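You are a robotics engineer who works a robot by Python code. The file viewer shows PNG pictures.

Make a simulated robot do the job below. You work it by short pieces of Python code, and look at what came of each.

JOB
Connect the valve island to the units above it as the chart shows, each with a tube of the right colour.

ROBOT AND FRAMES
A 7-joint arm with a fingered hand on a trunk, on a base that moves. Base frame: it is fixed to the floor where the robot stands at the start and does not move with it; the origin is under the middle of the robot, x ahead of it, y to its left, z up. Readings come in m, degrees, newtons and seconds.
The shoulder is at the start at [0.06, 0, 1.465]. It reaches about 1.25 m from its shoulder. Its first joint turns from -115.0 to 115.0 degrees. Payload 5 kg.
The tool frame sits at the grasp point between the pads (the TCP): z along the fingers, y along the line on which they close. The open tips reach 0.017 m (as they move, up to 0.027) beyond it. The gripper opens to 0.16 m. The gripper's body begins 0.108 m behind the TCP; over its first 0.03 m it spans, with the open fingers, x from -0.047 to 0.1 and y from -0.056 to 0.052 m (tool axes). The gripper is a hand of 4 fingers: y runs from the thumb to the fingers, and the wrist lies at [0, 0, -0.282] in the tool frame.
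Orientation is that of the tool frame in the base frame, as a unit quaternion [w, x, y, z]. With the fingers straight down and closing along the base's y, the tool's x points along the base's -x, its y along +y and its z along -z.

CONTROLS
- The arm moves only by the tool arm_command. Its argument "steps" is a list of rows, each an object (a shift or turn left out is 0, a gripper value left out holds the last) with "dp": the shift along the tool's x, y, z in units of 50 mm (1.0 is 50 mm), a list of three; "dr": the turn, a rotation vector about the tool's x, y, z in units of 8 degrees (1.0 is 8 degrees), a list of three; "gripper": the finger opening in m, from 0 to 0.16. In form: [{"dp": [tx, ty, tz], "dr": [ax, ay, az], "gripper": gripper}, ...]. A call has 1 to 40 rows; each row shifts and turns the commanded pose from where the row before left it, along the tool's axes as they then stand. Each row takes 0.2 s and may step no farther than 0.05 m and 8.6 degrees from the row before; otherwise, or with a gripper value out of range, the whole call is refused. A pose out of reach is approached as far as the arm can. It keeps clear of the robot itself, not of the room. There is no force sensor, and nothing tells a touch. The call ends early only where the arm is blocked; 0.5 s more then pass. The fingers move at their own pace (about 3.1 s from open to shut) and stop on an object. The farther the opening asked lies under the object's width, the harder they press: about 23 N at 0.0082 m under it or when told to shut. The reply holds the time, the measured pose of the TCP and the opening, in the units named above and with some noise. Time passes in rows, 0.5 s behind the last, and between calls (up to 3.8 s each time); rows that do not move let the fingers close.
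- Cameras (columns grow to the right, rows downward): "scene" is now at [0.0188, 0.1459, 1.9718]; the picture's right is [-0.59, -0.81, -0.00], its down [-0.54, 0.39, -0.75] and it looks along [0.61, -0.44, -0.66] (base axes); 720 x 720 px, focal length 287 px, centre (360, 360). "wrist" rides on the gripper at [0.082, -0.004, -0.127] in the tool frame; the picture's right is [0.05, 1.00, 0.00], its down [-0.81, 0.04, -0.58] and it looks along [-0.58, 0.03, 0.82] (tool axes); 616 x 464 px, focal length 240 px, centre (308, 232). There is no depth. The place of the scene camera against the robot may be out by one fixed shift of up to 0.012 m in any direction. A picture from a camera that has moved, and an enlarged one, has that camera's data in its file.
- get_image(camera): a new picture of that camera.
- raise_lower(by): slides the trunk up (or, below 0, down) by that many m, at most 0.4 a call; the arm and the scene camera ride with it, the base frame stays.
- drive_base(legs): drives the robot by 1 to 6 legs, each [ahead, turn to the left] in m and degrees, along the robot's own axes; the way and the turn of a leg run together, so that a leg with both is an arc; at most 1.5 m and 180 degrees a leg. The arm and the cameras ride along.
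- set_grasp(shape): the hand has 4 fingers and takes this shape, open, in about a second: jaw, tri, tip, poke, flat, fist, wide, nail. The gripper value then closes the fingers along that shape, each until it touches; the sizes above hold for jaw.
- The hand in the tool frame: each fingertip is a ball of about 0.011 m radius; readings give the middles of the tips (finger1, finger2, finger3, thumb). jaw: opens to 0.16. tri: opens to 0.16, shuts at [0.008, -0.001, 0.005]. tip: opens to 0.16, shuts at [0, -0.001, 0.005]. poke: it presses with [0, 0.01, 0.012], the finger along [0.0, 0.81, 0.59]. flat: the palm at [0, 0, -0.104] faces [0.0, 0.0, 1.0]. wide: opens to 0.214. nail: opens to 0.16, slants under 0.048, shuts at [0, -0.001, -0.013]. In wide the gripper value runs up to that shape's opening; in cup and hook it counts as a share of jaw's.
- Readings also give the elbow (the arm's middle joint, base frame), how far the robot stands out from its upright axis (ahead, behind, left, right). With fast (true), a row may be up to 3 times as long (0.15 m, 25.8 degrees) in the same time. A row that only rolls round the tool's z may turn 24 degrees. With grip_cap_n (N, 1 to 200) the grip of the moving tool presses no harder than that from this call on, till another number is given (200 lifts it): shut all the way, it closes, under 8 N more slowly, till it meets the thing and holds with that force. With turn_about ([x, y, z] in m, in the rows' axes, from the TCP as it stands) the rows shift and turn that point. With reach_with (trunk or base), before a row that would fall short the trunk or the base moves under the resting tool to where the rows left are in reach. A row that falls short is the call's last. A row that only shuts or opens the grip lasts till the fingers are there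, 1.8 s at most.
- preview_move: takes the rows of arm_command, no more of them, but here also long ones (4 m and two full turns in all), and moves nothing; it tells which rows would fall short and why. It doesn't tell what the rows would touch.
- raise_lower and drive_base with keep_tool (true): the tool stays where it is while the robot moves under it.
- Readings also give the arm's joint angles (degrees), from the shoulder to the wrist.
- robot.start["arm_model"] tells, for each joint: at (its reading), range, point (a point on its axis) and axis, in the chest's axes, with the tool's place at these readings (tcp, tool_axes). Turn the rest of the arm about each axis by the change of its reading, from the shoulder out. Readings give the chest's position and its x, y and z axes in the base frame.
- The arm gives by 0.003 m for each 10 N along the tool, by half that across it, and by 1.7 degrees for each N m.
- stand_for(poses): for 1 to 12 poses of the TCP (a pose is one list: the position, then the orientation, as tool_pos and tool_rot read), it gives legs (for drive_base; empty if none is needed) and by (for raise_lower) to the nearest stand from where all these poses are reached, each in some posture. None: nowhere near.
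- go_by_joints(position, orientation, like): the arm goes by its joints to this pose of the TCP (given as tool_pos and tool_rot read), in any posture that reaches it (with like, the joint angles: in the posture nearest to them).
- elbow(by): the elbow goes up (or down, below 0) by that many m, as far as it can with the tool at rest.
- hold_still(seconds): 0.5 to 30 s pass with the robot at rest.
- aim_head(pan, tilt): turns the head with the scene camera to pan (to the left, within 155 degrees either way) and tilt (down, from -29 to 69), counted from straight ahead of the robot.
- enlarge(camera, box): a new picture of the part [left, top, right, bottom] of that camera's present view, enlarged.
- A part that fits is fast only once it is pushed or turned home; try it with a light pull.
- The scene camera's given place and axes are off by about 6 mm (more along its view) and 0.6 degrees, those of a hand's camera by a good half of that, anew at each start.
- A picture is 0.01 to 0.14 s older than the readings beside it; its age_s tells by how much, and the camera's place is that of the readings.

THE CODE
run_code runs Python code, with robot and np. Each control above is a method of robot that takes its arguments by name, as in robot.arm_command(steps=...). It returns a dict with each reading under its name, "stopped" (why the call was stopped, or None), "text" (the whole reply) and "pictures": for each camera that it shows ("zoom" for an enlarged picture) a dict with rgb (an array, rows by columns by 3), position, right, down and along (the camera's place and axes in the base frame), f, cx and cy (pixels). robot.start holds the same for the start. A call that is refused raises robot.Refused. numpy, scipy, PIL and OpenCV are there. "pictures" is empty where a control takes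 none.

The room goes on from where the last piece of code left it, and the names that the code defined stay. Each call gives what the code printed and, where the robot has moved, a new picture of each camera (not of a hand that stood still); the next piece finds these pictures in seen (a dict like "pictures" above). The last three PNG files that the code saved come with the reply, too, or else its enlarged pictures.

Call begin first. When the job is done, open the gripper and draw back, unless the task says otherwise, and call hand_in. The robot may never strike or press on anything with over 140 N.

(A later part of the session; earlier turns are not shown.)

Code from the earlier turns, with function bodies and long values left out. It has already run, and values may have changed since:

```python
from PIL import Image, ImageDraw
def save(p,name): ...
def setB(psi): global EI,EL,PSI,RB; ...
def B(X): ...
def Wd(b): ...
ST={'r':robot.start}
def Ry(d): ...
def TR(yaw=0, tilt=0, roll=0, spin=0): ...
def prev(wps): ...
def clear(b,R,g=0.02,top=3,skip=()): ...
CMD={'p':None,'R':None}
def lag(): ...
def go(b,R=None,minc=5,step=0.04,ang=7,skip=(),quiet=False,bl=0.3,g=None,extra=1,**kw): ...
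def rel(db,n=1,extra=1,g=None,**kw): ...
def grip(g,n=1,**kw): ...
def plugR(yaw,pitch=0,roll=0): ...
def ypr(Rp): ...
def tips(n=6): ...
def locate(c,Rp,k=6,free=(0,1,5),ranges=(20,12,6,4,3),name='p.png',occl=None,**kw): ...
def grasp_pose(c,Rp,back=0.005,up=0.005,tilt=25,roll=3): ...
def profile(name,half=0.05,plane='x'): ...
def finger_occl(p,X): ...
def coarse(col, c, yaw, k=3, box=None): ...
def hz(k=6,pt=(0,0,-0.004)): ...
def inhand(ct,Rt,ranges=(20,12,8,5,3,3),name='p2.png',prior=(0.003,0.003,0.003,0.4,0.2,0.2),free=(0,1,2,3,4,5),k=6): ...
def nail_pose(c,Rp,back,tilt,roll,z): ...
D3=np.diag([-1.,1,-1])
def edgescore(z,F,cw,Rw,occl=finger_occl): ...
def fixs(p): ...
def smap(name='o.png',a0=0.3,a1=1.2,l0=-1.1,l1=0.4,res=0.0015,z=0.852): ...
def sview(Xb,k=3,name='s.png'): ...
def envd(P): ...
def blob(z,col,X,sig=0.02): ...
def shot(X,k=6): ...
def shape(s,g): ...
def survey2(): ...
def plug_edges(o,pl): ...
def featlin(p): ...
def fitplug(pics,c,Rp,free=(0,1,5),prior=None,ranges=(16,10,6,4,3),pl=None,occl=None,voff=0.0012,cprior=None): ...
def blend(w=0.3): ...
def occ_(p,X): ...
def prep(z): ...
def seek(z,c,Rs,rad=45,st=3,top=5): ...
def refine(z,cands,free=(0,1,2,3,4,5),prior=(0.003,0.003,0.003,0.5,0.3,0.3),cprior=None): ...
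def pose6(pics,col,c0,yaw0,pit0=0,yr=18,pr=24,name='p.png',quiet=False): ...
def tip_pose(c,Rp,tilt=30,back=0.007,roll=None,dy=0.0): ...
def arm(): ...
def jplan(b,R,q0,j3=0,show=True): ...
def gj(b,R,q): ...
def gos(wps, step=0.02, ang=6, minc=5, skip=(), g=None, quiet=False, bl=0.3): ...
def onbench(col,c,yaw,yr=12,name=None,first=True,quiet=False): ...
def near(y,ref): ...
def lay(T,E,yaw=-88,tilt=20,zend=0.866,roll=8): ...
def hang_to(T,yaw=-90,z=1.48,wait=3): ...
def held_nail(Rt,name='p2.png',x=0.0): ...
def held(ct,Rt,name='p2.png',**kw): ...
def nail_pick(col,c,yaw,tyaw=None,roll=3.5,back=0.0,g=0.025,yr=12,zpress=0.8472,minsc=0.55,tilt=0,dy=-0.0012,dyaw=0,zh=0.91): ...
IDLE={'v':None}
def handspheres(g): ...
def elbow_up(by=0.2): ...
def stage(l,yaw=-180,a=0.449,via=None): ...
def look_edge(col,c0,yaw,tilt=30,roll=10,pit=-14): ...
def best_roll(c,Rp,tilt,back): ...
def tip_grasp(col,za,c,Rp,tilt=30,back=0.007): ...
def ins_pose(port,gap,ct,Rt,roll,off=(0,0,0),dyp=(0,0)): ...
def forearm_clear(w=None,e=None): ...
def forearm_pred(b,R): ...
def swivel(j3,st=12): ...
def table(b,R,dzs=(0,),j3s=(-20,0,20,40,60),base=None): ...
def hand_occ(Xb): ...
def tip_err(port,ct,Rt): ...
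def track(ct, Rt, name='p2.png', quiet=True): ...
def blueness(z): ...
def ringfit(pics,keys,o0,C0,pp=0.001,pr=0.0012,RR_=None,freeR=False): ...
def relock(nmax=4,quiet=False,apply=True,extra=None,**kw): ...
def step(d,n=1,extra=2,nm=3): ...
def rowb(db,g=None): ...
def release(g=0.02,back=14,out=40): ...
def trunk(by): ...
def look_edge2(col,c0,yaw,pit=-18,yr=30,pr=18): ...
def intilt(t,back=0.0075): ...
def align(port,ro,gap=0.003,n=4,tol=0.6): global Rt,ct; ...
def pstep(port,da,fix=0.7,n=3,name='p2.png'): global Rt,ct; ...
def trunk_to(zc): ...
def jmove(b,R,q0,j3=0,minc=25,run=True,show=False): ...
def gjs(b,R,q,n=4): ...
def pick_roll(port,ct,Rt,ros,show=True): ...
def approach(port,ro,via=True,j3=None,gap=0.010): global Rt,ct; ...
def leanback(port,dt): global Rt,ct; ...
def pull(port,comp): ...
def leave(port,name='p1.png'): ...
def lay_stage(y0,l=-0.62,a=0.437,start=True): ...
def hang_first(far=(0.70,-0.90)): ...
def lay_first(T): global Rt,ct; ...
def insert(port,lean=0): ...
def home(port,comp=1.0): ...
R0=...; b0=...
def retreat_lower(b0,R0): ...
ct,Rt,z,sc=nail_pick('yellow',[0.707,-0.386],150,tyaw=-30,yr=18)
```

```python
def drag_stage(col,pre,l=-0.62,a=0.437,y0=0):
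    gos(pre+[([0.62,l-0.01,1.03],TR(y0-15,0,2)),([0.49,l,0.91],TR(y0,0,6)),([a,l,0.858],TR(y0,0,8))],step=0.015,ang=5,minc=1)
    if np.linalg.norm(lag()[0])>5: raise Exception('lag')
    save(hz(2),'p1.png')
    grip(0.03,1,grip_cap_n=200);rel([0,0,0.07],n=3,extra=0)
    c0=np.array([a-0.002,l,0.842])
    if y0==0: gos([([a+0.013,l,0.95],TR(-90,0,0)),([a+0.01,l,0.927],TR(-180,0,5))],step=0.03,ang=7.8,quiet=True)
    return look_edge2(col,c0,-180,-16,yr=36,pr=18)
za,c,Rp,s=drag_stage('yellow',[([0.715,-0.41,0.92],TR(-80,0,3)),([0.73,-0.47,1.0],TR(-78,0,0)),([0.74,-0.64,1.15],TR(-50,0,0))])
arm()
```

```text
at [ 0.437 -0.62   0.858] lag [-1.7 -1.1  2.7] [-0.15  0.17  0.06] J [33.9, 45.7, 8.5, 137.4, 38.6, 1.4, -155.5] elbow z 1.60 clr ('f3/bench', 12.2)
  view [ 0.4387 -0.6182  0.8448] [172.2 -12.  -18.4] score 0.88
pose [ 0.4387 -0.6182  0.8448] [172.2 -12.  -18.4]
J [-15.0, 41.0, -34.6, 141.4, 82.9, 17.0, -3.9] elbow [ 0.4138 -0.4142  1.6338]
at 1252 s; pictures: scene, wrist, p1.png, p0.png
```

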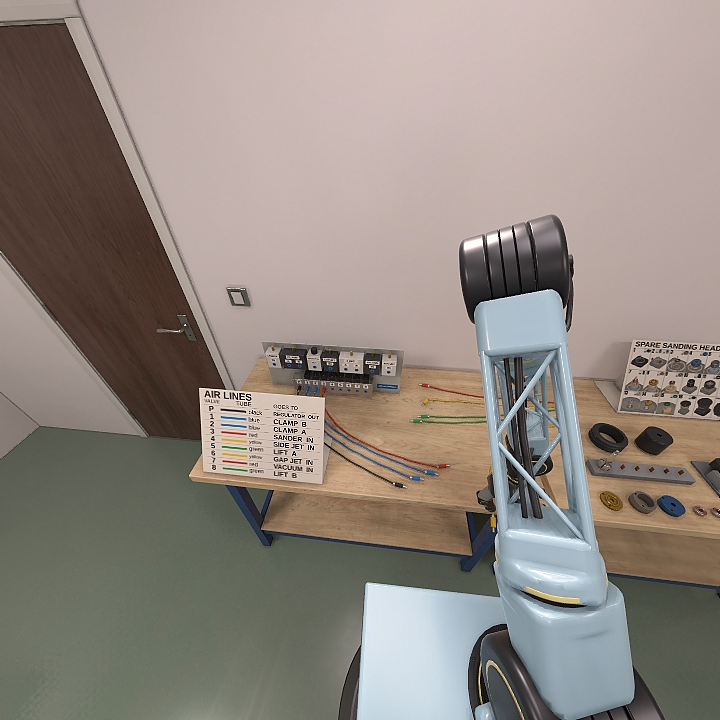

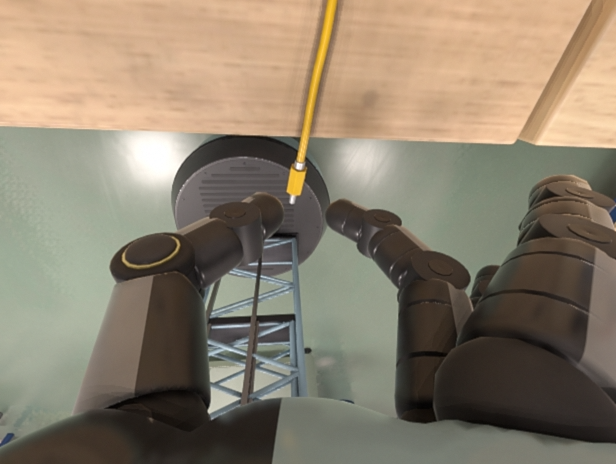

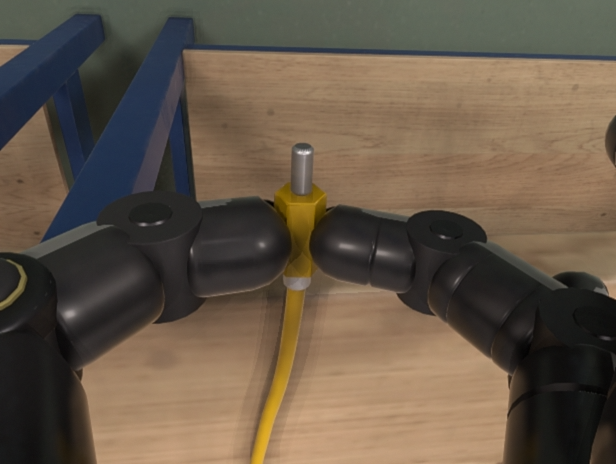

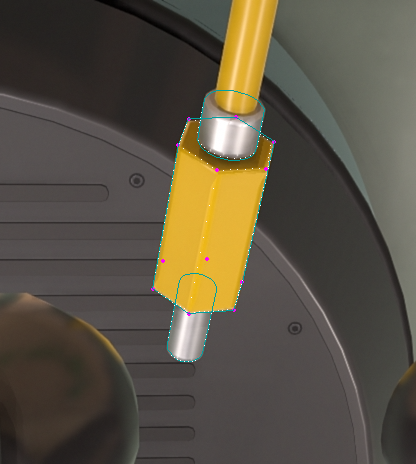

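```python
ct,Rt,z,sc=tip_grasp('yellow',za,c,Rp,tilt=33,back=0.007)
rel([0.02,-0.01,0.10],n=5);arm()
hang_first(far=(0.76,-0.90))
lay_first((0.765,-0.62))
ct,Rt,z,sc=track(ct,Rt,'p2.png',quiet=False)
print(pick_roll('4',ct,Rt,range(44,52,2)))
```

```text
plug [ 0.4393 -0.6191  0.8452] [172.2 -12.4 -19.1] score 0.84 roll 12
before closing [-7.1  1.   0.7] score 0.83
opening 0.011 0.0097
held rel [ -0.  -30.9  25. ] pinch in plug [-7.1 -1.6  0.2] world [ 0.4389 -0.6192  0.8809] [171.7 -10.4  37. ] score 0.74
J [-35.3, 56.2, -60.2, 125.6, 43.5, 52.0, 48.1] elbow [ 0.4338 -0.2674  1.539 ]
elbow None [3.7, 17.2, -20.9, 98.4, -16.9, 58.1, -13.9] [ 0.2541 -0.5093  1.7441] [-0.5 -0.9  1.5]
at [ 0.765 -0.62   1.49 ] lag [-0.4 -0.8  0. ] [ 0.18 -0.05  0.11] J [6.9, 5.2, -3.0, 96.7, -7.0, 43.7, -77.2] elbow z 1.77 clr ('f3/wall', 246.8)
held rel [ -0.5 -26.6  25. ] pinch in plug [-7.3 -1.3  0.4] world [ 0.7743 -0.623   1.4867] [-18.4   8.4  25.4] score 0.72
at [ 0.78 -0.39  1.15] lag [-2.1 -0.7  0.2] [-0.35  0.04 -0.11] J [10.9, 25.8, 16.0, 114.1, 20.2, 14.1, -101.8] elbow z 1.71 clr ('f3/nip', 120.8)
trunk None chest z 1.111 lag [-1.3 -0.4 -0.1]
J [7.0, 14.3, 10.8, 105.7, 15.8, 33.3, -93.6] elbow [ 0.2312 -0.4942  1.585 ]
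held rel [ -0.7 -26.6  25.2] pinch [-7.4 -1.2  0.3] score 0.71
44 [('f3/valves', -0.9), ('f3/units', 1.4)] [('f3/valves', 15.9)]
46 [('f3/units', 0.5), ('f3/valves', 1.1)] [('f3/valves', 16.7)]
48 [('f3/units', -0.6), ('f3/valves', 3.0)] [('th/bench', 14.5)]
50 [('f3/units', -1.5), ('f3/valves', 4.9)] [('th/bench', 11.8)]
(46, 0.5)
at 1291 s; pictures: scene, wrist, p0.png, p1.png, p2.png
```

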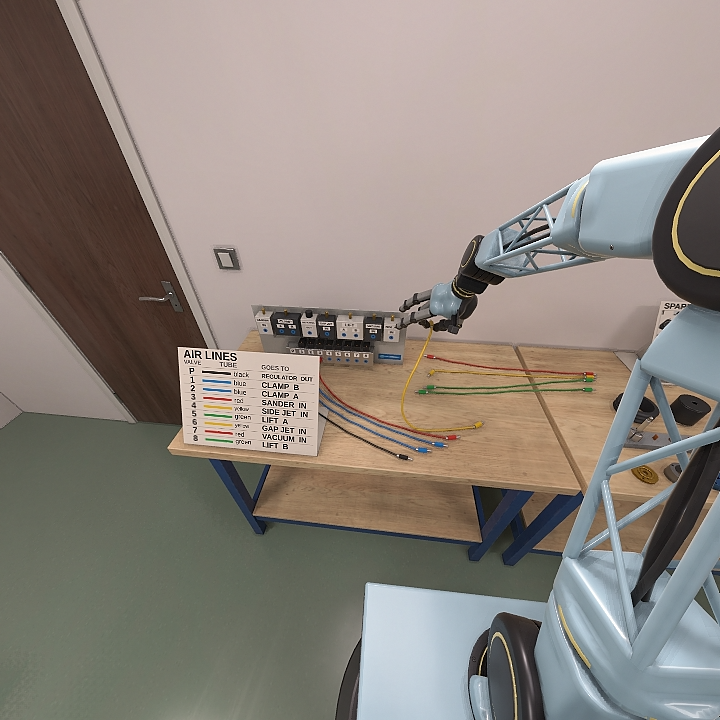

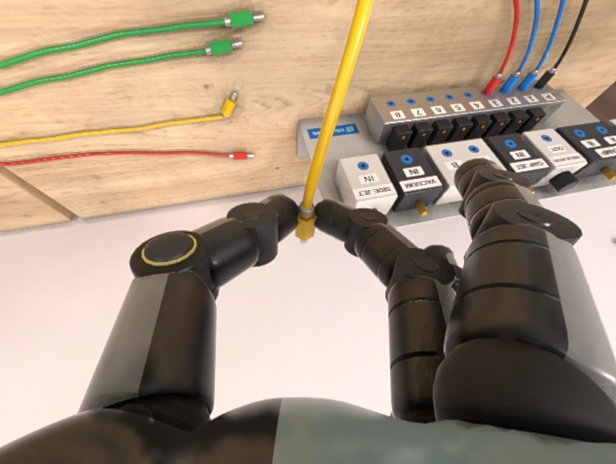

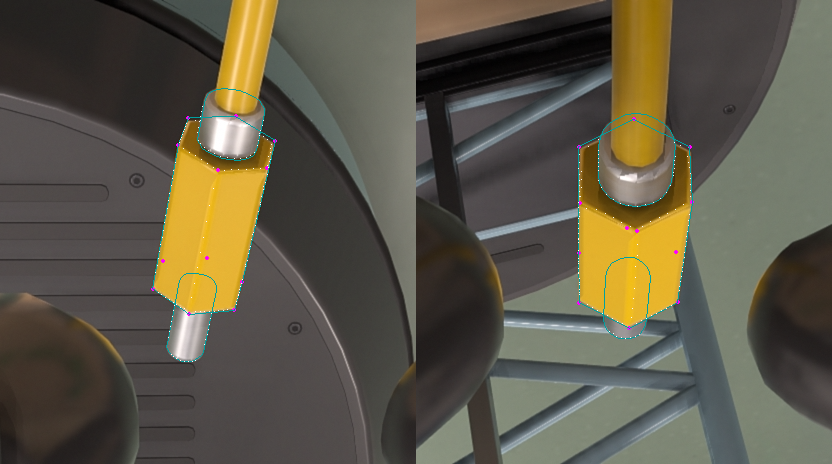

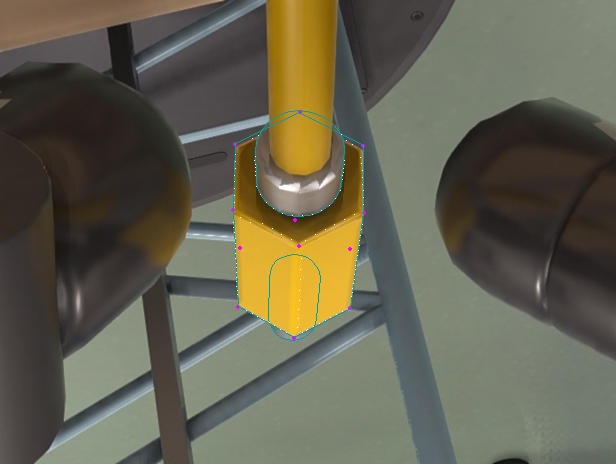

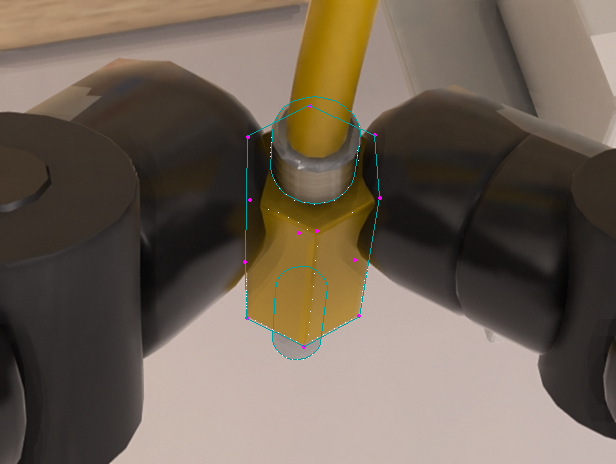

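```python
RO=48
approach('4',RO,j3=-8)
ok=align('4',RO,n=5)
Image.open('p2.png').save('p0.png')
assert ok
insert('4',lean=5)
b0,R0=leave('4','p1.png')
```

```text
at [ 0.825  -0.1     0.9664] lag [-1.5 -0.4 -0.3] [ 0.14 -0.02 -0.15] J [21.6, 53.2, 54.6, 104.0, 39.3, -2.7, -114.3] elbow z 1.39 clr ('f3/units', 29.2)
swivel limit [ 14.  47.  43. 104. -73.  -7.   5.]
J [21.6, 53.2, 54.6, 104.0, 39.3, -2.7, -114.3] elbow [ 0.4687 -0.6028  1.3889]
(array([-1. , -0.3, -0.2]), array([ 0.11, -0.02, -0.11])) ('units', 167.0)
rings {'LA': 33, 'LB': 60, '5': 33, '4': 21, '3': 19, '2': 21, '1': 20, 'P': 16} hand off by [-1.6 -1.6  0.6] [ 0.03 -0.09 -0.11] dR 0.01
held rel [ -0.4 -27.   26.1] pinch [-7.1 -1.2  0.2] score 0.77
(('chart', 122.7), array([  15.,   63.,   53.,   97.,   37.,   -7., -116.]))
at [ 0.8475 -0.0441  0.8964] lag [1.4 1.7 0.5] [-0.11 -0.09 -0.04] J [14.7, 62.6, 53.2, 96.8, 39.4, -7.2, -117.9] clr ('f3/units', 12.1)
align 4 dev [-0.2  0.8 -0.4] tip [-9.99  1.13 -0.65] [ 0.5 -0.2] rel [ -0.3 -27.6  25.3] sc 0.78 ('chart', 121.3)
align 4 dev [-0.5  0.5  0.1] tip [-3.4   0.58  0.02] [ 0.6 -0.4] rel [ -0.4 -27.8  25.5] sc 0.78 ('units', 123.9)
push 7.6 dev [-0.6 -0.5 -0.3] tip [ 3.2  -0.18  0.  ] [ 1.2 -0.3] rel [  0.1 -28.   26.6] pinch [-6.9 -1.2 -0. ] sc 0.77 op 0.0102
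push 5.5 dev [-0.6  0.1  0. ] tip [ 7.67 -0.4   0.16] [ 0.6 -0.1] rel [ -0.1 -27.5  26.2] pinch [-6.4 -1.3 -0.1] sc 0.69 op 0.0102
lean 5 dev [ 0.2  0.4 -0. ] tip (array([ 7.59, -0.34,  0.29]), array([0.1, 0.1])) rel [ -0.3 -31.9  26.6] sc 0.74 [('f3/units', 4.5), ('f3/valves', 5.7)]
push 3.0 dev [-2.5 -0.4 -0.3] tip [ 7.95 -0.21  0.02] [ 0.9 -0. ] rel [  0.3 -32.5  27. ] pinch [-6.  -1.4 -0.2] sc 0.77 op 0.0102
push 3.0 dev [-1.6  0.8  0.1] tip [ 9.06 -0.4   0.22] [-1.   0.3] rel [ -0.9 -30.7  26.2] pinch [-5.7 -1.3 -0.2] sc 0.71 op 0.0102
push 3.0 dev [ 1.  -0.1 -0.1] tip [12.89 -0.49  0.29] [-0.9  0.5] rel [ -0.6 -30.8  26.4] pinch [-5.6 -1.4 -0.2] sc 0.76 op 0.0102
push 2.0 dev [-1.5  0.2  0.1] tip [13.17 -0.44  0.34] [-1.   0.5] rel [ -0.7 -30.6  26.5] pinch [-5.4 -1.4 -0.3] sc 0.76 op 0.0103
home True click True compression 5.3 [-0.0298, 0.0945, 0.0045] [('f3/units', -0.1), ('f3/valves', 4.6)]
push -5.3 dev [ 4.6 -0.4  0.2] tip [12.49 -0.58  0.51] [-0.4  0.1] rel [ -0.5 -31.5  26.6] pinch [-5.3 -1.5 -0.4] sc 0.76 op 0.0103
push -3.0 dev [ 2.6 -0.2 -0.2] tip [12.17 -0.68  0.53] [-0.3  0.2] rel [ -0.4 -31.7  26.2] pinch [-5.4 -1.7 -0.4] sc 0.75 op 0.0103
pull: hand moved 1.0 of 8.3
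LATCHED 4
[[0.0297, 0.1192, -0.0098], [0.0001, 0.0219, 0.0077], [-0.0299, 0.1237, -0.0152], [-0.0005, -0.0229, 0.0036]] (array([0.6, 0.9, 0.7]), array([-0.19,  0.03, -0.02]))
rings {'5': 33, '4': 30, '6': 26, '3': 24, '2': 27, '1': 21, '7': 19, 'LA': 60} hand off by [-1.3  0.2  0.3] [-0.22  0.1   0.01] dR 0.01
at 1313 s; pictures: scene, wrist, p0.png, p2.png, p1.png
```

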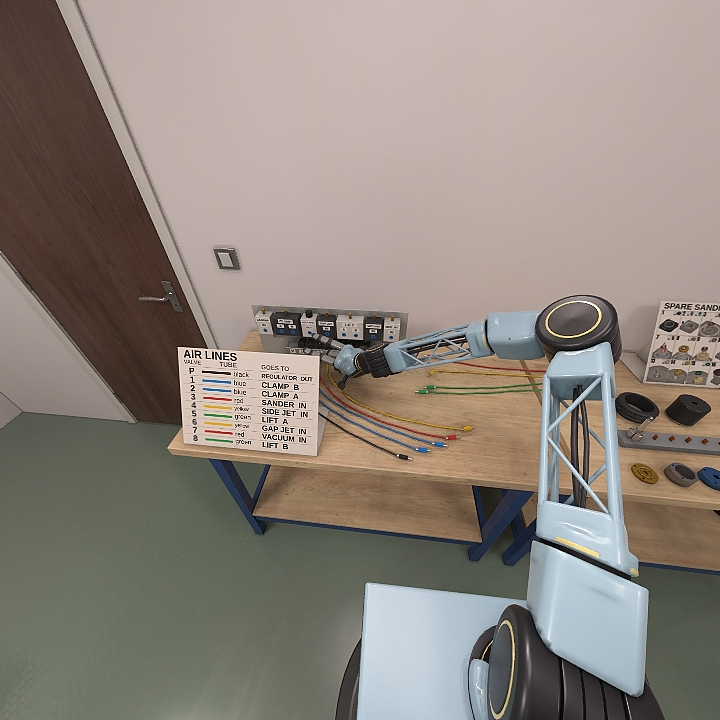

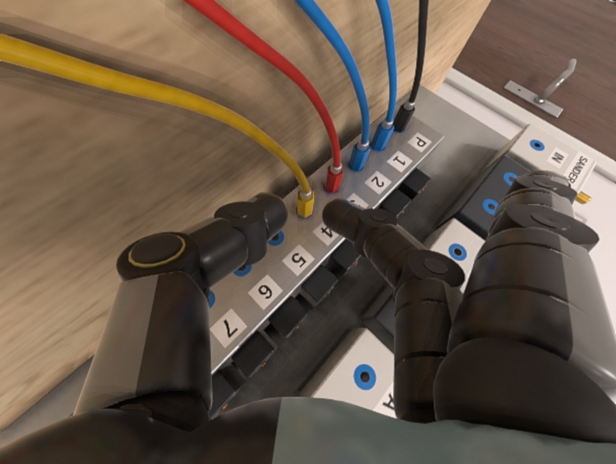

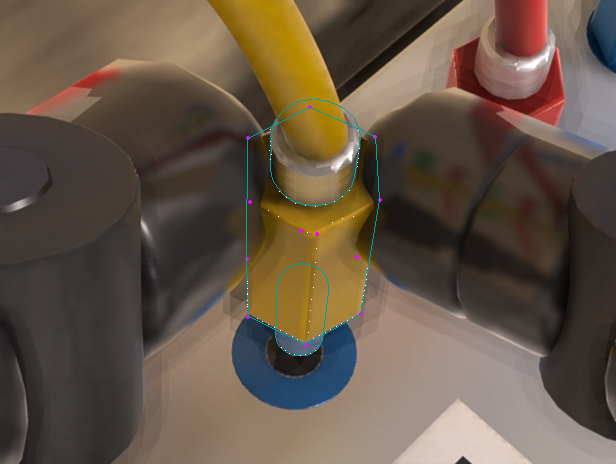

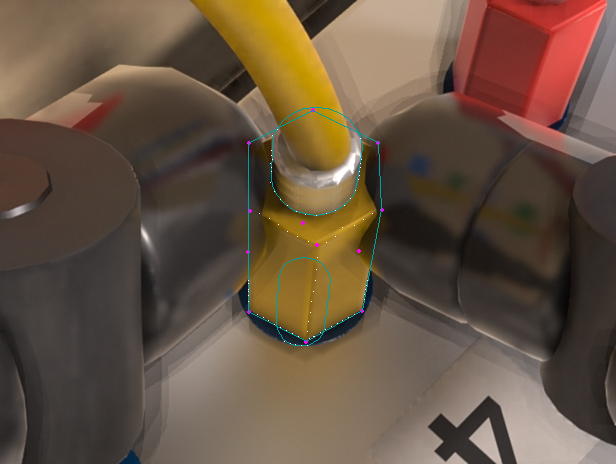

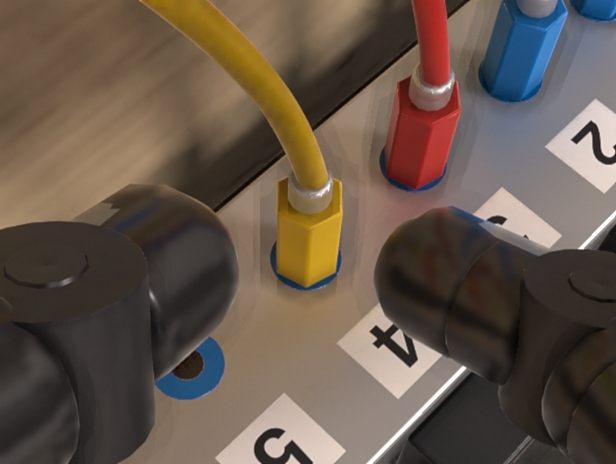

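```python
retreat_lower(b0,R0)
go([0.79,-0.41,0.93],TR(-88,0,3.5),step=0.03)
shape('nail',0.023)
c1,Rp1,s=onbench('green',[0.788,-0.402],92,6,name='p0.png',first=False)
c2,Rp2,s=onbench('green',[0.815,-0.431],92,6,name='p1.png',first=False)
```

```text
trunk None chest z 1.280 lag [ 0.6 -0.3 -0.1]
J [-12.6, 37.3, -5.6, 100.6, 9.4, 37.3, -87.7] elbow [ 0.3964 -0.4124  1.648 ]
at [ 0.79 -0.41  0.93] lag [ 0.2 -1.1 -1.3] [ 0.    0.15 -0.27] J [-22.6, 53.4, -24.9, 95.0, 34.6, 35.8, -21.6] clr ('f1/units', 5.3)
plug [ 0.7886 -0.4003  0.855 ] 94.0 score 0.81
plug [ 0.8161 -0.4315  0.855 ] 97.2 score 0.78
at 1329 s; pictures: scene, wrist, p0.png, p1.png
```

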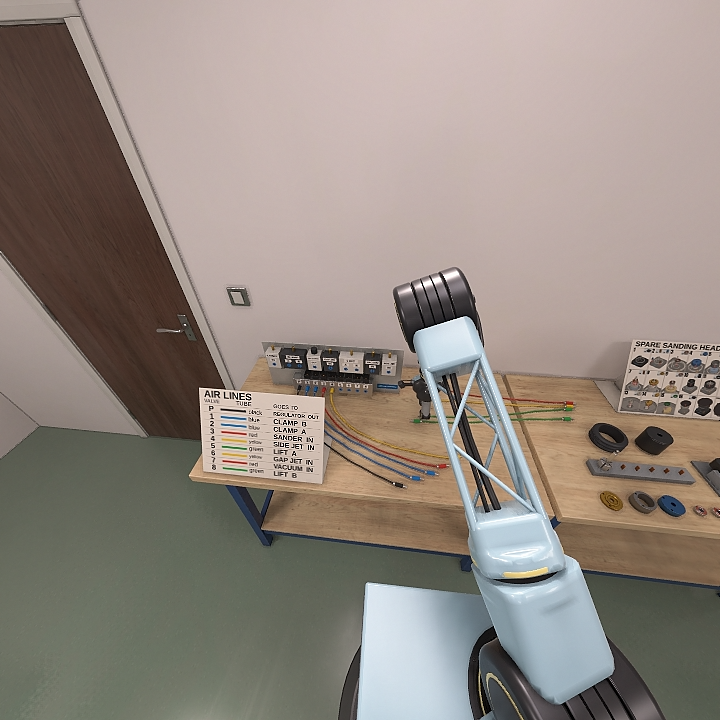

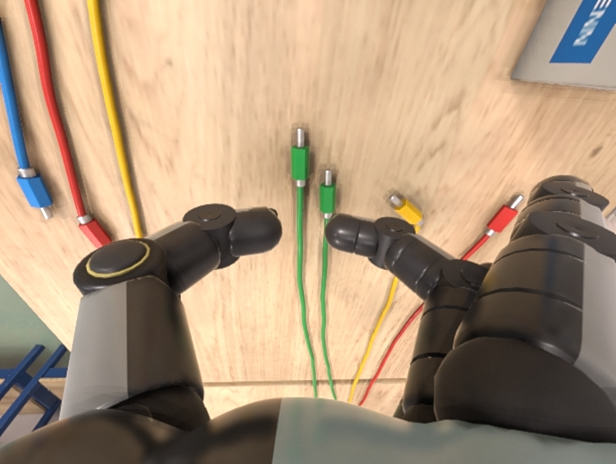

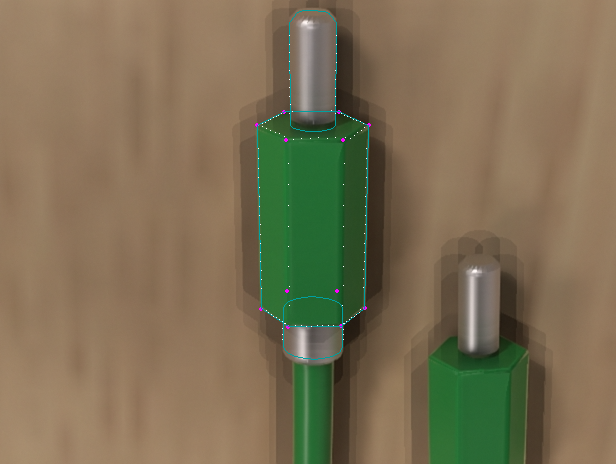

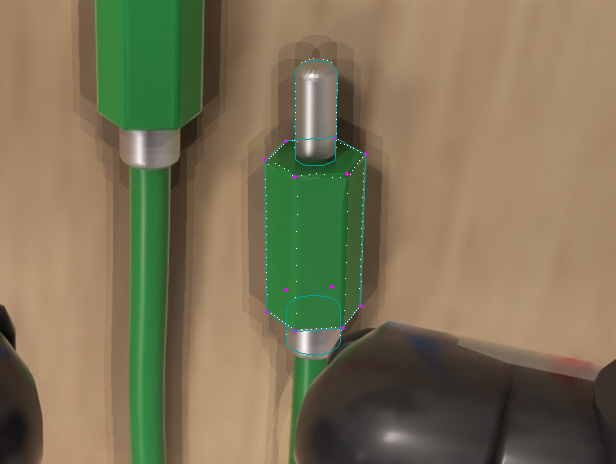

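```python
ct,Rt,z,sc=nail_pick('green',c1[:2],94,tyaw=-86,yr=3,back=-0.005,g=0.023)
assert sc>0.5
```

```text
plug [ 0.7896 -0.4006  0.855 ] 94.2 score 0.83
plug [ 0.7884 -0.4005  0.855 ] 94.0 score 0.84
down lag [0.6 0.4 1.6] opening 0.0059 0.0034
held rel [179.9  -0.1   4.4] pinch in plug [ 6.6 -1.4 -8.4] world [ 0.788  -0.4022  0.8823] [93.9 -0.1  0.9] score 0.67
at 1336 s; pictures: scene, wrist, p0.png, p1.png, p2.png
```

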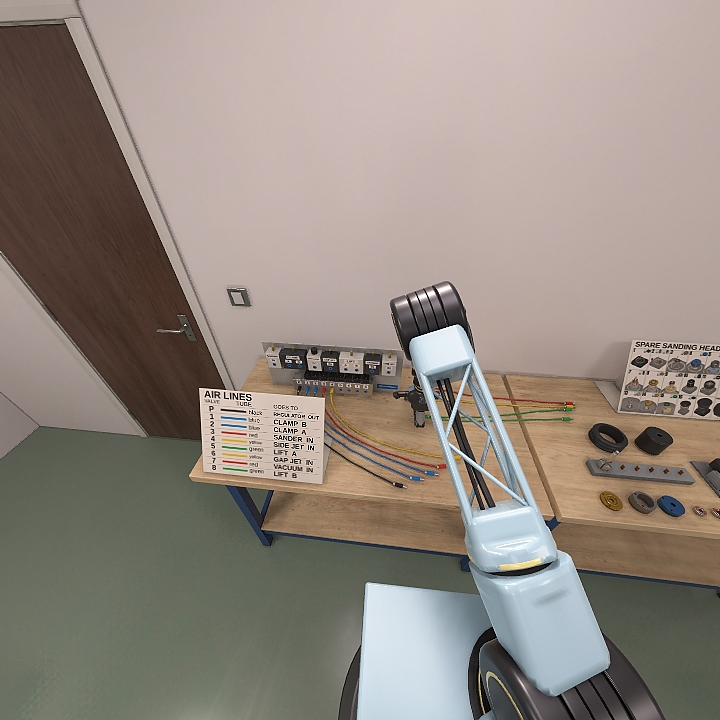

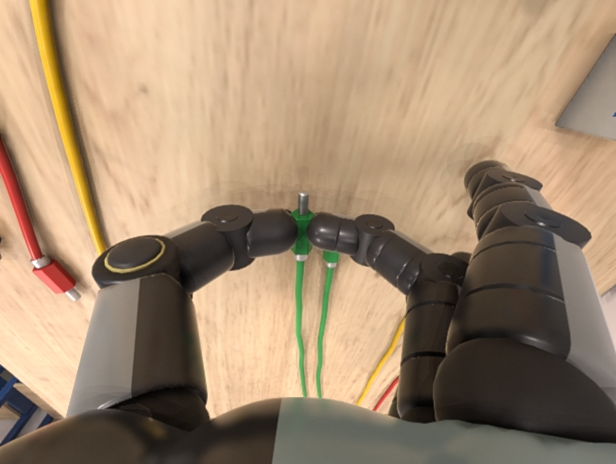

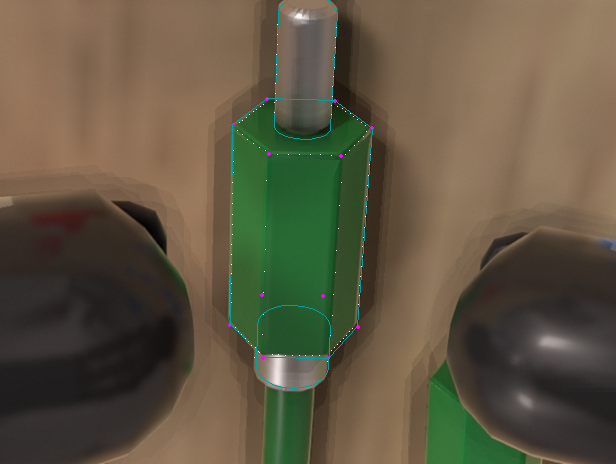

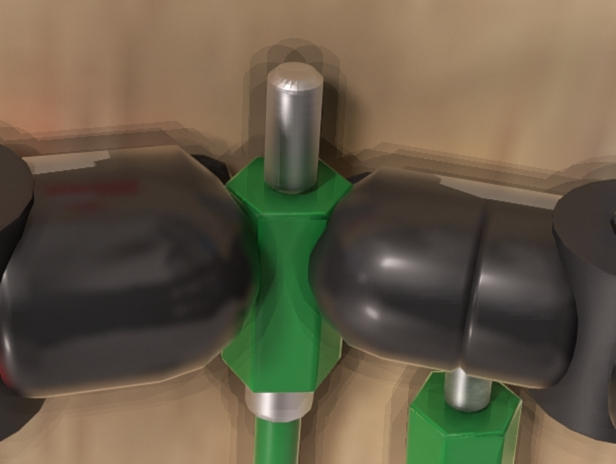

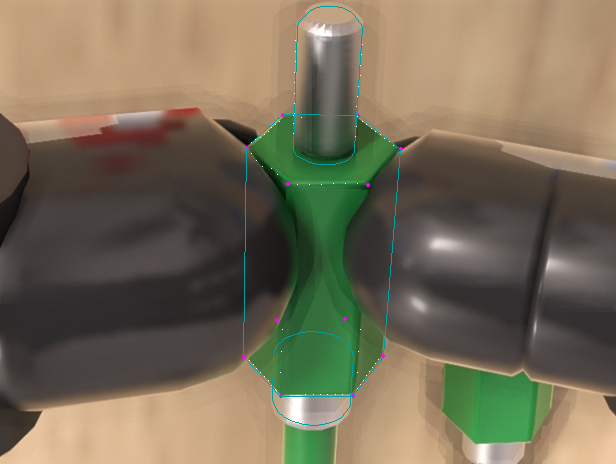

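```python
za,c,Rp,s=drag_stage('green',[([0.785,-0.44,0.93],TR(-84,0,3)),([0.78,-0.52,1.02],TR(-78,0,0)),([0.76,-0.68,1.15],TR(-50,0,0))],l=-0.67,a=0.431)
assert s>0.7
ct,Rt,z,sc=tip_grasp('green',za,c,Rp,tilt=33,back=0.0075)
rel([0.02,-0.01,0.10],n=5);arm()
```

```text
at [ 0.431 -0.67   0.858] lag [ 1.4 -1.2 -0.6] [-0.03  0.18  0.18] J [39.8, 46.0, 7.9, 134.7, 13.0, 4.1, -136.2] elbow z 1.60 clr ('f3/bench', 20.0)
  view [ 0.4378 -0.6655  0.8446] [160.5 -11.8   2.8] score 0.87
pose [ 0.4378 -0.6655  0.8446] [160.5 -11.8   2.8]
plug [ 0.4398 -0.6658  0.8477] [160.5 -12.6  -0.3] score 0.82 roll 0
before closing [-7.7  0.5  0.5] score 0.83
opening 0.0123 0.0116
held rel [ -0.3 -31.6  60.2] pinch in plug [-9.9  1.   1.5] world [ 0.4376 -0.6659  0.8808] [160.2 -11.2  60.3] score 0.78
J [-17.3, 51.4, -54.2, 121.9, 44.0, 56.5, 43.0] elbow [ 0.4632 -0.3932  1.5701]
at 1370 s; pictures: scene, wrist, p0.png, p1.png, p2.png
```

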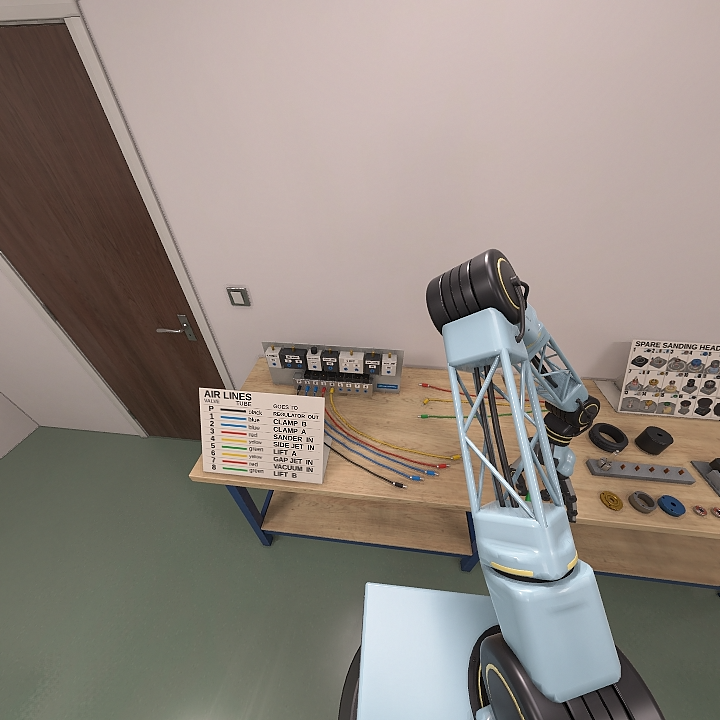

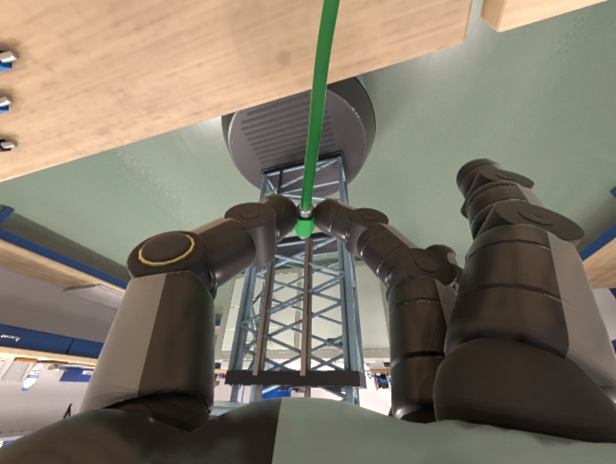

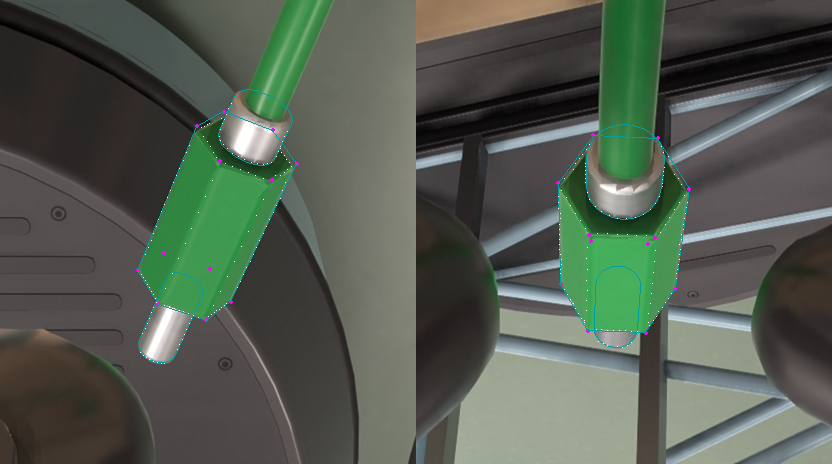

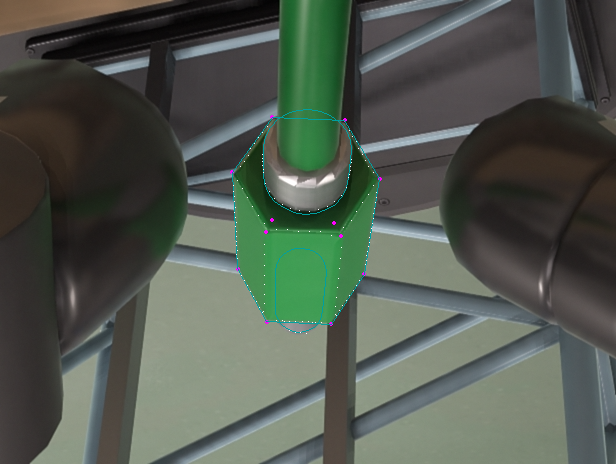

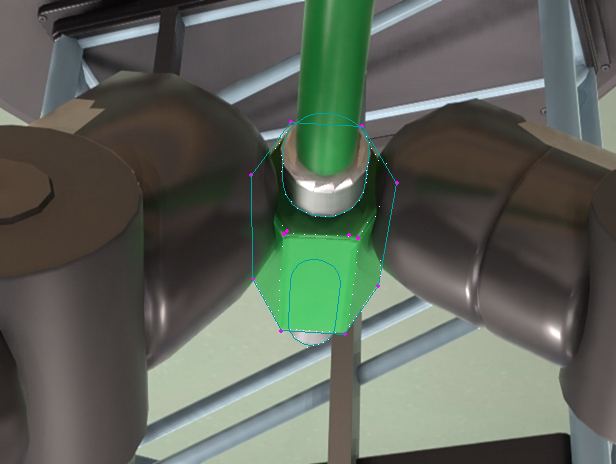

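```python
Rq=plugR(172,-10,0);Rn=RB@Rq@Ry(-32)@D3
b=np.array([0.424,-0.668,0.846])-RB.T@Rn@ct
gos([(b+[0.005,0,0.04],Rn),(b,Rn)],step=0.012,minc=1)
grip(0.026,1);zt=B(CMD['R'][:,2]);rel(-0.05*zt,n=3,extra=0)
za,c,Rp,s=look_edge2('green',np.array([0.424,-0.667,0.838]),-190,-18,yr=24,pr=12)
print(best_roll(c,Rp,33,0.007))
for ro in range(0,48,6):
    b,R=tip_pose(c,Rp,33,0.007,ro);print(ro,clear(b,R,0.026,1))
```

```text
at [ 0.4349 -0.6698  0.8544] lag [ 0.5 -0.9  1. ] [0.04 0.27 0.07] J [-12.2, 61.7, -41.6, 122.6, 51.9, 42.8, 30.3] elbow z 1.49 clr ('f1/bench', 11.4)
  view [ 0.4296 -0.6595  0.839 ] [154.5 -18.6   7.5] score 0.88
pose [ 0.4296 -0.6595  0.839 ] [154.5 -18.6   7.5]
0
0 [('th/bench', 8.2)]
6 [('th/bench', 4.7)]
12 [('th/bench', 0.6)]
18 [('th/bench', -4.2)]
24 [('th/bench', -8.1)]
30 [('th/bench', -14.0)]
36 [('th/bench', -18.2)]
42 [('th/bench', -22.8)]
at 1379 s; pictures: scene, wrist, p0.png
```

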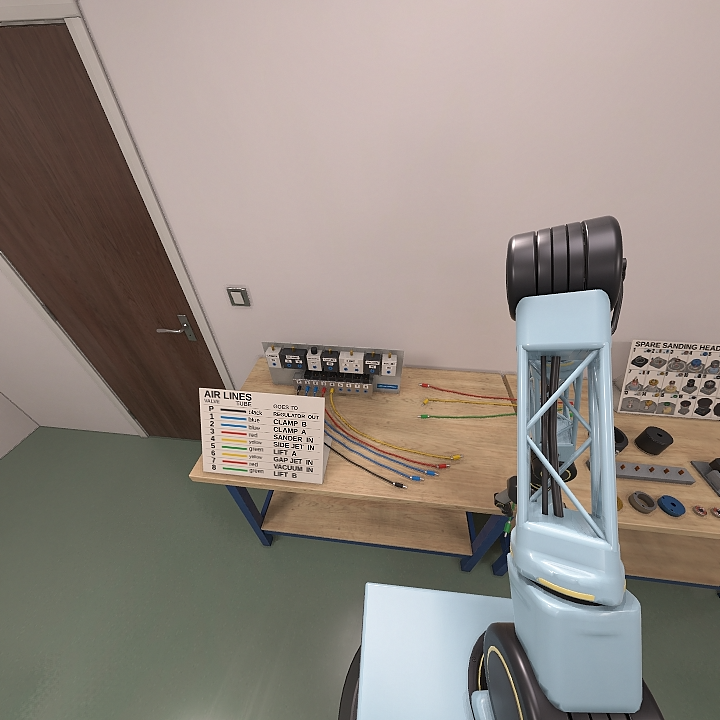

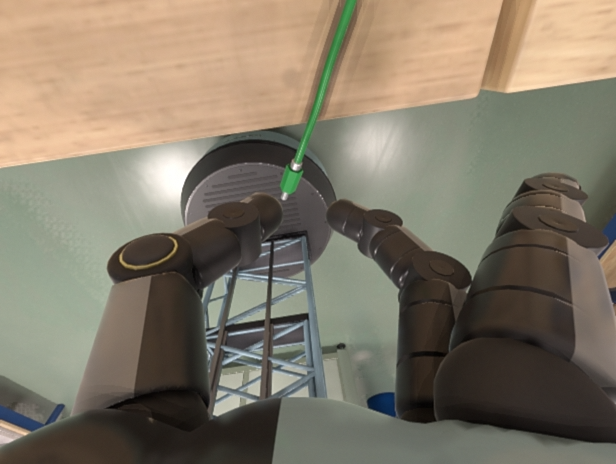

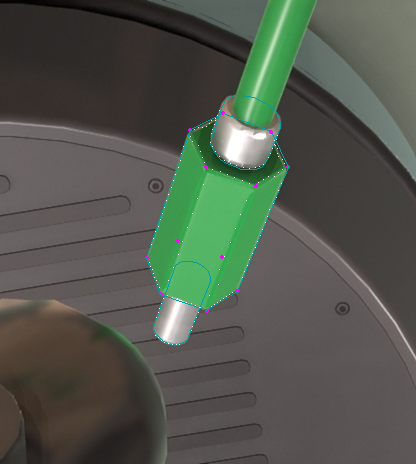

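```python
def best_roll(c,Rp,tilt,back):
    r=ypr(Rp)[2];opts=[]
    IDLE['v']=[np.array([0.125,-0.0145]),np.array([0.094,0.0045])]
    try:
        for ro in range(-36,48,3):
            b,R=tip_pose(c,Rp,tilt,back,ro);cl=clear(b,R,0.026,1)[0][1]
            off=abs((ro-r)%60-30)
            if cl>2: opts.append((off+0.1*abs(ro-10),ro,cl,off))
    finally: IDLE['v']=None
    if not opts: raise Exception('no roll clears')
    o=min(opts)
    if o[3]>20: raise Exception('flats not reachable %s'%(o,))
    return o[1]
ro=best_roll(c,Rp,33,0.007);b,R=tip_pose(c,Rp,33,0.007,ro);print(ro,clear(b,R,0.026,3),prev([(Wd(b),R)]))
ct,Rt,z,sc=tip_grasp('green',za,c,Rp,tilt=33,back=0.007)
rel([0.02,-0.01,0.10],n=5);arm()
```

```text
-21 [('th/bench', 21.2), ('f1/bench', 23.2), ('f2/bench', 37.4)] every row is in reach
fingertips at the last pose, as now bent (base frame): [[0.196, -0.875, 0.81], [0.223, -0.777, 0.833], [0.144, -0.849, 0.824], [0.25, -0.739, 0.852]]
plug [ 0.4301 -0.6586  0.8395] [154.6 -18.8   6.8] score 0.84 roll -21
before closing [-7.3 -0.3 -0.9] score 0.83
opening 0.0115 0.0107
held rel [ -1.  -31.8  25.6] pinch in plug [-7.6 -0.5 -0.4] world [ 0.4293 -0.6587  0.8749] [154.2 -17.3   5. ] score 0.72
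J [2.7, 43.6, -39.8, 125.9, 51.9, 54.5, 24.3] elbow [ 0.4322 -0.5253  1.617 ]
at 1386 s; pictures: scene, wrist, p0.png, p1.png, p2.png
```

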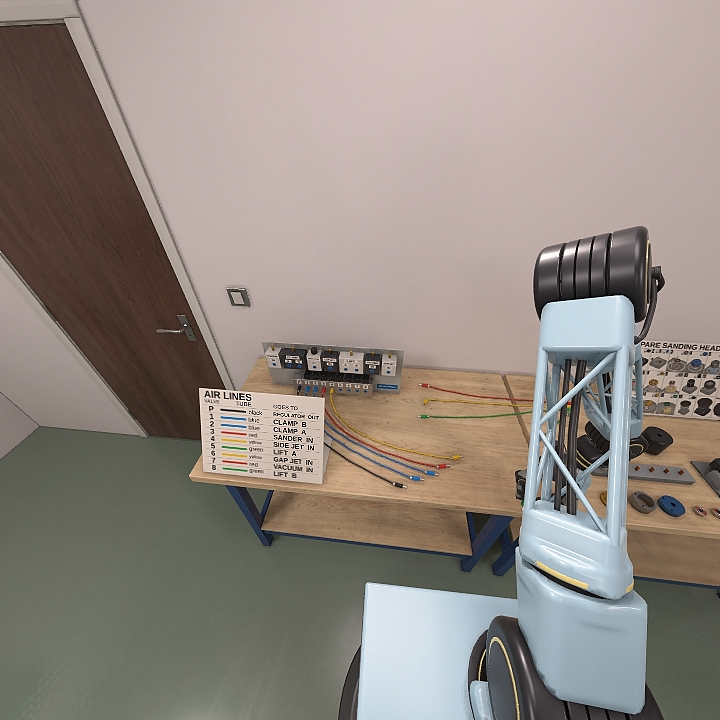

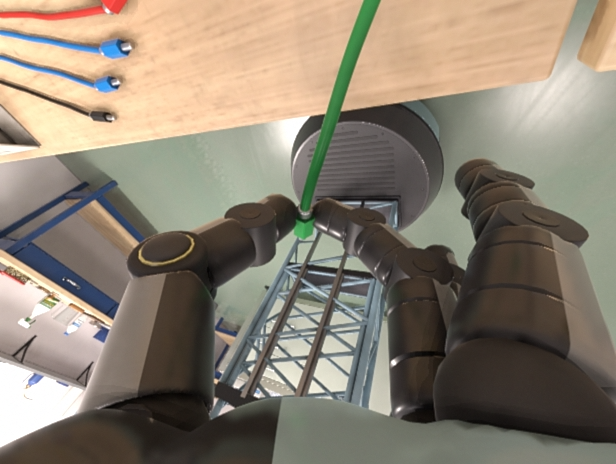

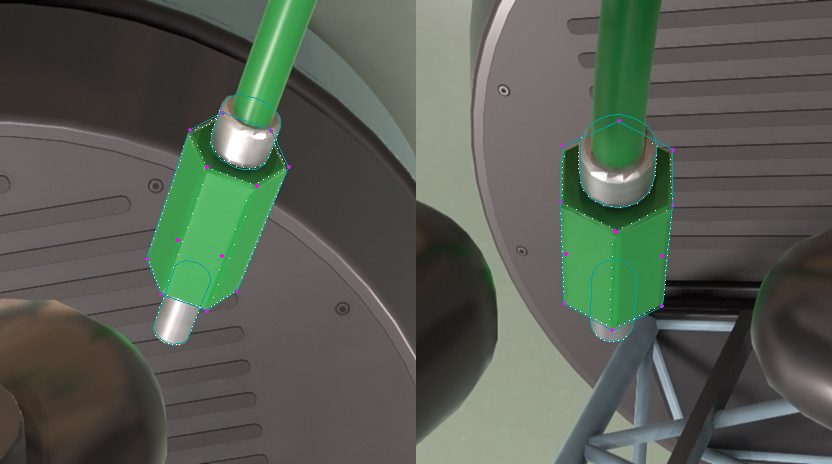

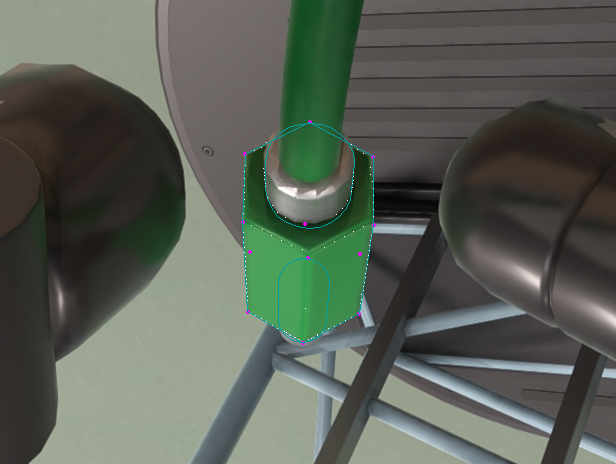

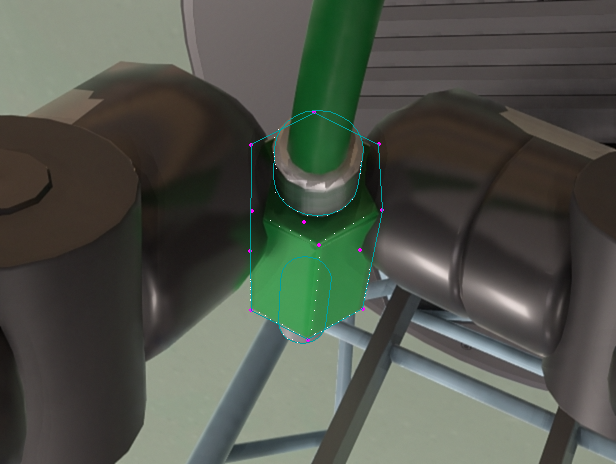

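```python
hang_first(far=(0.78,-0.90))
lay_first((0.805,-0.665))
ct,Rt,z,sc=track(ct,Rt,'p2.png',quiet=False)
RO=48
approach('5',RO,j3=None)
ok=align('5',RO,n=5)
Image.open('p2.png').save('p0.png')
assert ok
insert('5',lean=5)
b0,R0=leave('5','p1.png')
```

```text
elbow None [7.4, 17.9, -16.1, 97.5, -18.6, 58.3, -12.3] [ 0.2553 -0.5218  1.7425] [-0.4 -0.9 -1.2]
at [ 0.805 -0.665  1.49 ] lag [-1. -0.  1.] [-0.08 -0.27  0.17] J [16.1, 10.6, 3.2, 89.9, -5.5, 44.4, -81.5] elbow z 1.76 clr ('f3/wall', 224.8)
held rel [ -2.1 -26.4  23.4] pinch in plug [-7.8 -0.8 -0.1] world [ 0.8143 -0.6687  1.4872] [-19.9   8.7  24.6] score 0.74
at [ 0.78  -0.435  1.15 ] lag [-0.1  0.3  1.1] [ 0.03 -0.03  0.18] J [20.4, 26.6, 22.2, 113.8, 17.5, 15.3, -104.1] elbow z 1.71 clr ('f3/nip', 133.9)
trunk None chest z 1.109 lag [-0.   0.5  1.5]
J [17.9, 14.8, 18.4, 105.3, 16.0, 34.7, -97.8] elbow [ 0.2316 -0.5239  1.583 ]
held rel [ -2.3 -26.6  23.1] pinch [-7.8 -0.7 -0.1] score 0.72
at [ 0.825  -0.1298  0.9667] lag [ 1.4 -0.7  1.5] [ 0.36 -0.27 -0.11] J [25.1, 53.4, 55.6, 105.0, 33.5, -1.3, -112.1] elbow z 1.39 clr ('f3/units', 31.7)
rings {'LB': 60, 'LA': 60, '6': 40, '5': 43, '4': 21, 'VAC': 5} hand off by [-0.4 -1.1  1.1] [ 0.33 -0.13 -0.04] dR -0.01
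held rel [ -1.9 -26.8  22.9] pinch [-7.9 -0.8  0. ] score 0.76
(('units', 130.1), array([  18.,   62.,   53.,   99.,   32.,   -5., -113.]))
at [ 0.8467 -0.0799  0.8968] lag [-1.7  0.7 -0.3] [-0.39  0.06 -0.01] J [18.1, 61.9, 53.2, 99.1, 33.9, -5.7, -115.5] clr ('f3/units', 14.4)
align 5 dev [-1.9  0.6 -1.9] tip [-11.73   1.01  -2.18] [ 0.5 -0.2] rel [ -1.7 -27.3  23.6] sc 0.78 ('units', 131.9)
align 5 dev [-0.4 -0.2  0.1] tip [-3.17 -0.07 -0.08] [ 0.6 -0.4] rel [ -1.8 -27.4  23.3] sc 0.77 ('units', 123.8)
push 7.4 dev [0.3 0.3 0.1] tip [4.08 0.07 0.  ] [ 0.7 -0.8] rel [ -2.1 -27.7  22.9] pinch [-7.9 -0.7  0. ] sc 0.76 op 0.0115
push 5.5 dev [-0.9 -0.1 -0.1] tip [ 8.27  0.16 -0.13] [ 1.5 -1.2] rel [ -1.8 -28.5  23. ] pinch [-7.5 -0.8 -0.2] sc 0.78 op 0.0115
lean 5 dev [ 0.5  1.1 -0.7] tip (array([ 8.66, -0.13, -0.03]), array([-1. ,  0.1])) rel [ -2.6 -30.6  23. ] sc 0.75 [('f3/valves', 5.7), ('f3/units', 6.4)]
push 3.0 dev [-2.1 -0.1  0.1] tip [ 9.32 -0.11  0.02] [-0.9  0.2] rel [ -2.5 -30.6  23.2] pinch [-7.2 -0.7 -0.2] sc 0.71 op 0.0114
push 3.0 dev [ 0.5 -0.1  0.1] tip [12.45 -0.23  0.16] [-0.7  0.2] rel [ -2.2 -30.6  23.6] pinch [-6.8 -0.7 -0.3] sc 0.73 op 0.0113
push 2.0 dev [-1.  -0.3  0.3] tip [13.28 -0.18  0.21] [ 0.  -0.3] rel [ -2.2 -31.5  23.8] pinch [-6.6 -0.7 -0.3] sc 0.75 op 0.0113
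push 2.0 dev [-1.5  0.2  0.1] tip [13.58 -0.18  0.16] [-0.2 -0.6] rel [ -2.5 -31.4  23.7] pinch [-6.4 -0.7 -0.4] sc 0.76 op 0.0113
home True click True compression 5.0 [-0.0295, 0.0941, 0.0043] [('f3/units', 1.2), ('f3/valves', 4.8)]
push -5.0 dev [ 4.4 -0.6 -0.1] tip [12.76 -0.34  0.24] [ 0.7 -0.4] rel [ -1.8 -32.2  24.1] pinch [-6.2 -0.8 -0.5] sc 0.75 op 0.0111
push -3.0 dev [2.7 0.2 0.1] tip [12.38 -0.48  0.31] [ 0.6 -0.5] rel [ -1.8 -32.3  24.3] pinch [-6.1 -0.8 -0.7] sc 0.75 op 0.011
pull: hand moved 0.9 of 8.0
LATCHED 5
[[0.0298, 0.1219, -0.0129], [-0.0002, 0.0199, 0.0056], [-0.0305, 0.1235, -0.0143], [0.0012, -0.0222, 0.0042]] (array([-2.1,  1.7,  1.5]), array([-0.09, -0.07, -0.14]))
rings {'6': 25, '5': 31, '7': 21, '4': 21, '3': 21, '2': 17, '8': 13, 'LA': 37, 'LB': 24} hand off by [-2.6 -0.2 -0.1] [ 0.04 -0.1  -0.02] dR -0.01
at 1439 s; pictures: scene, wrist, p0.png, p2.png, p1.png
```

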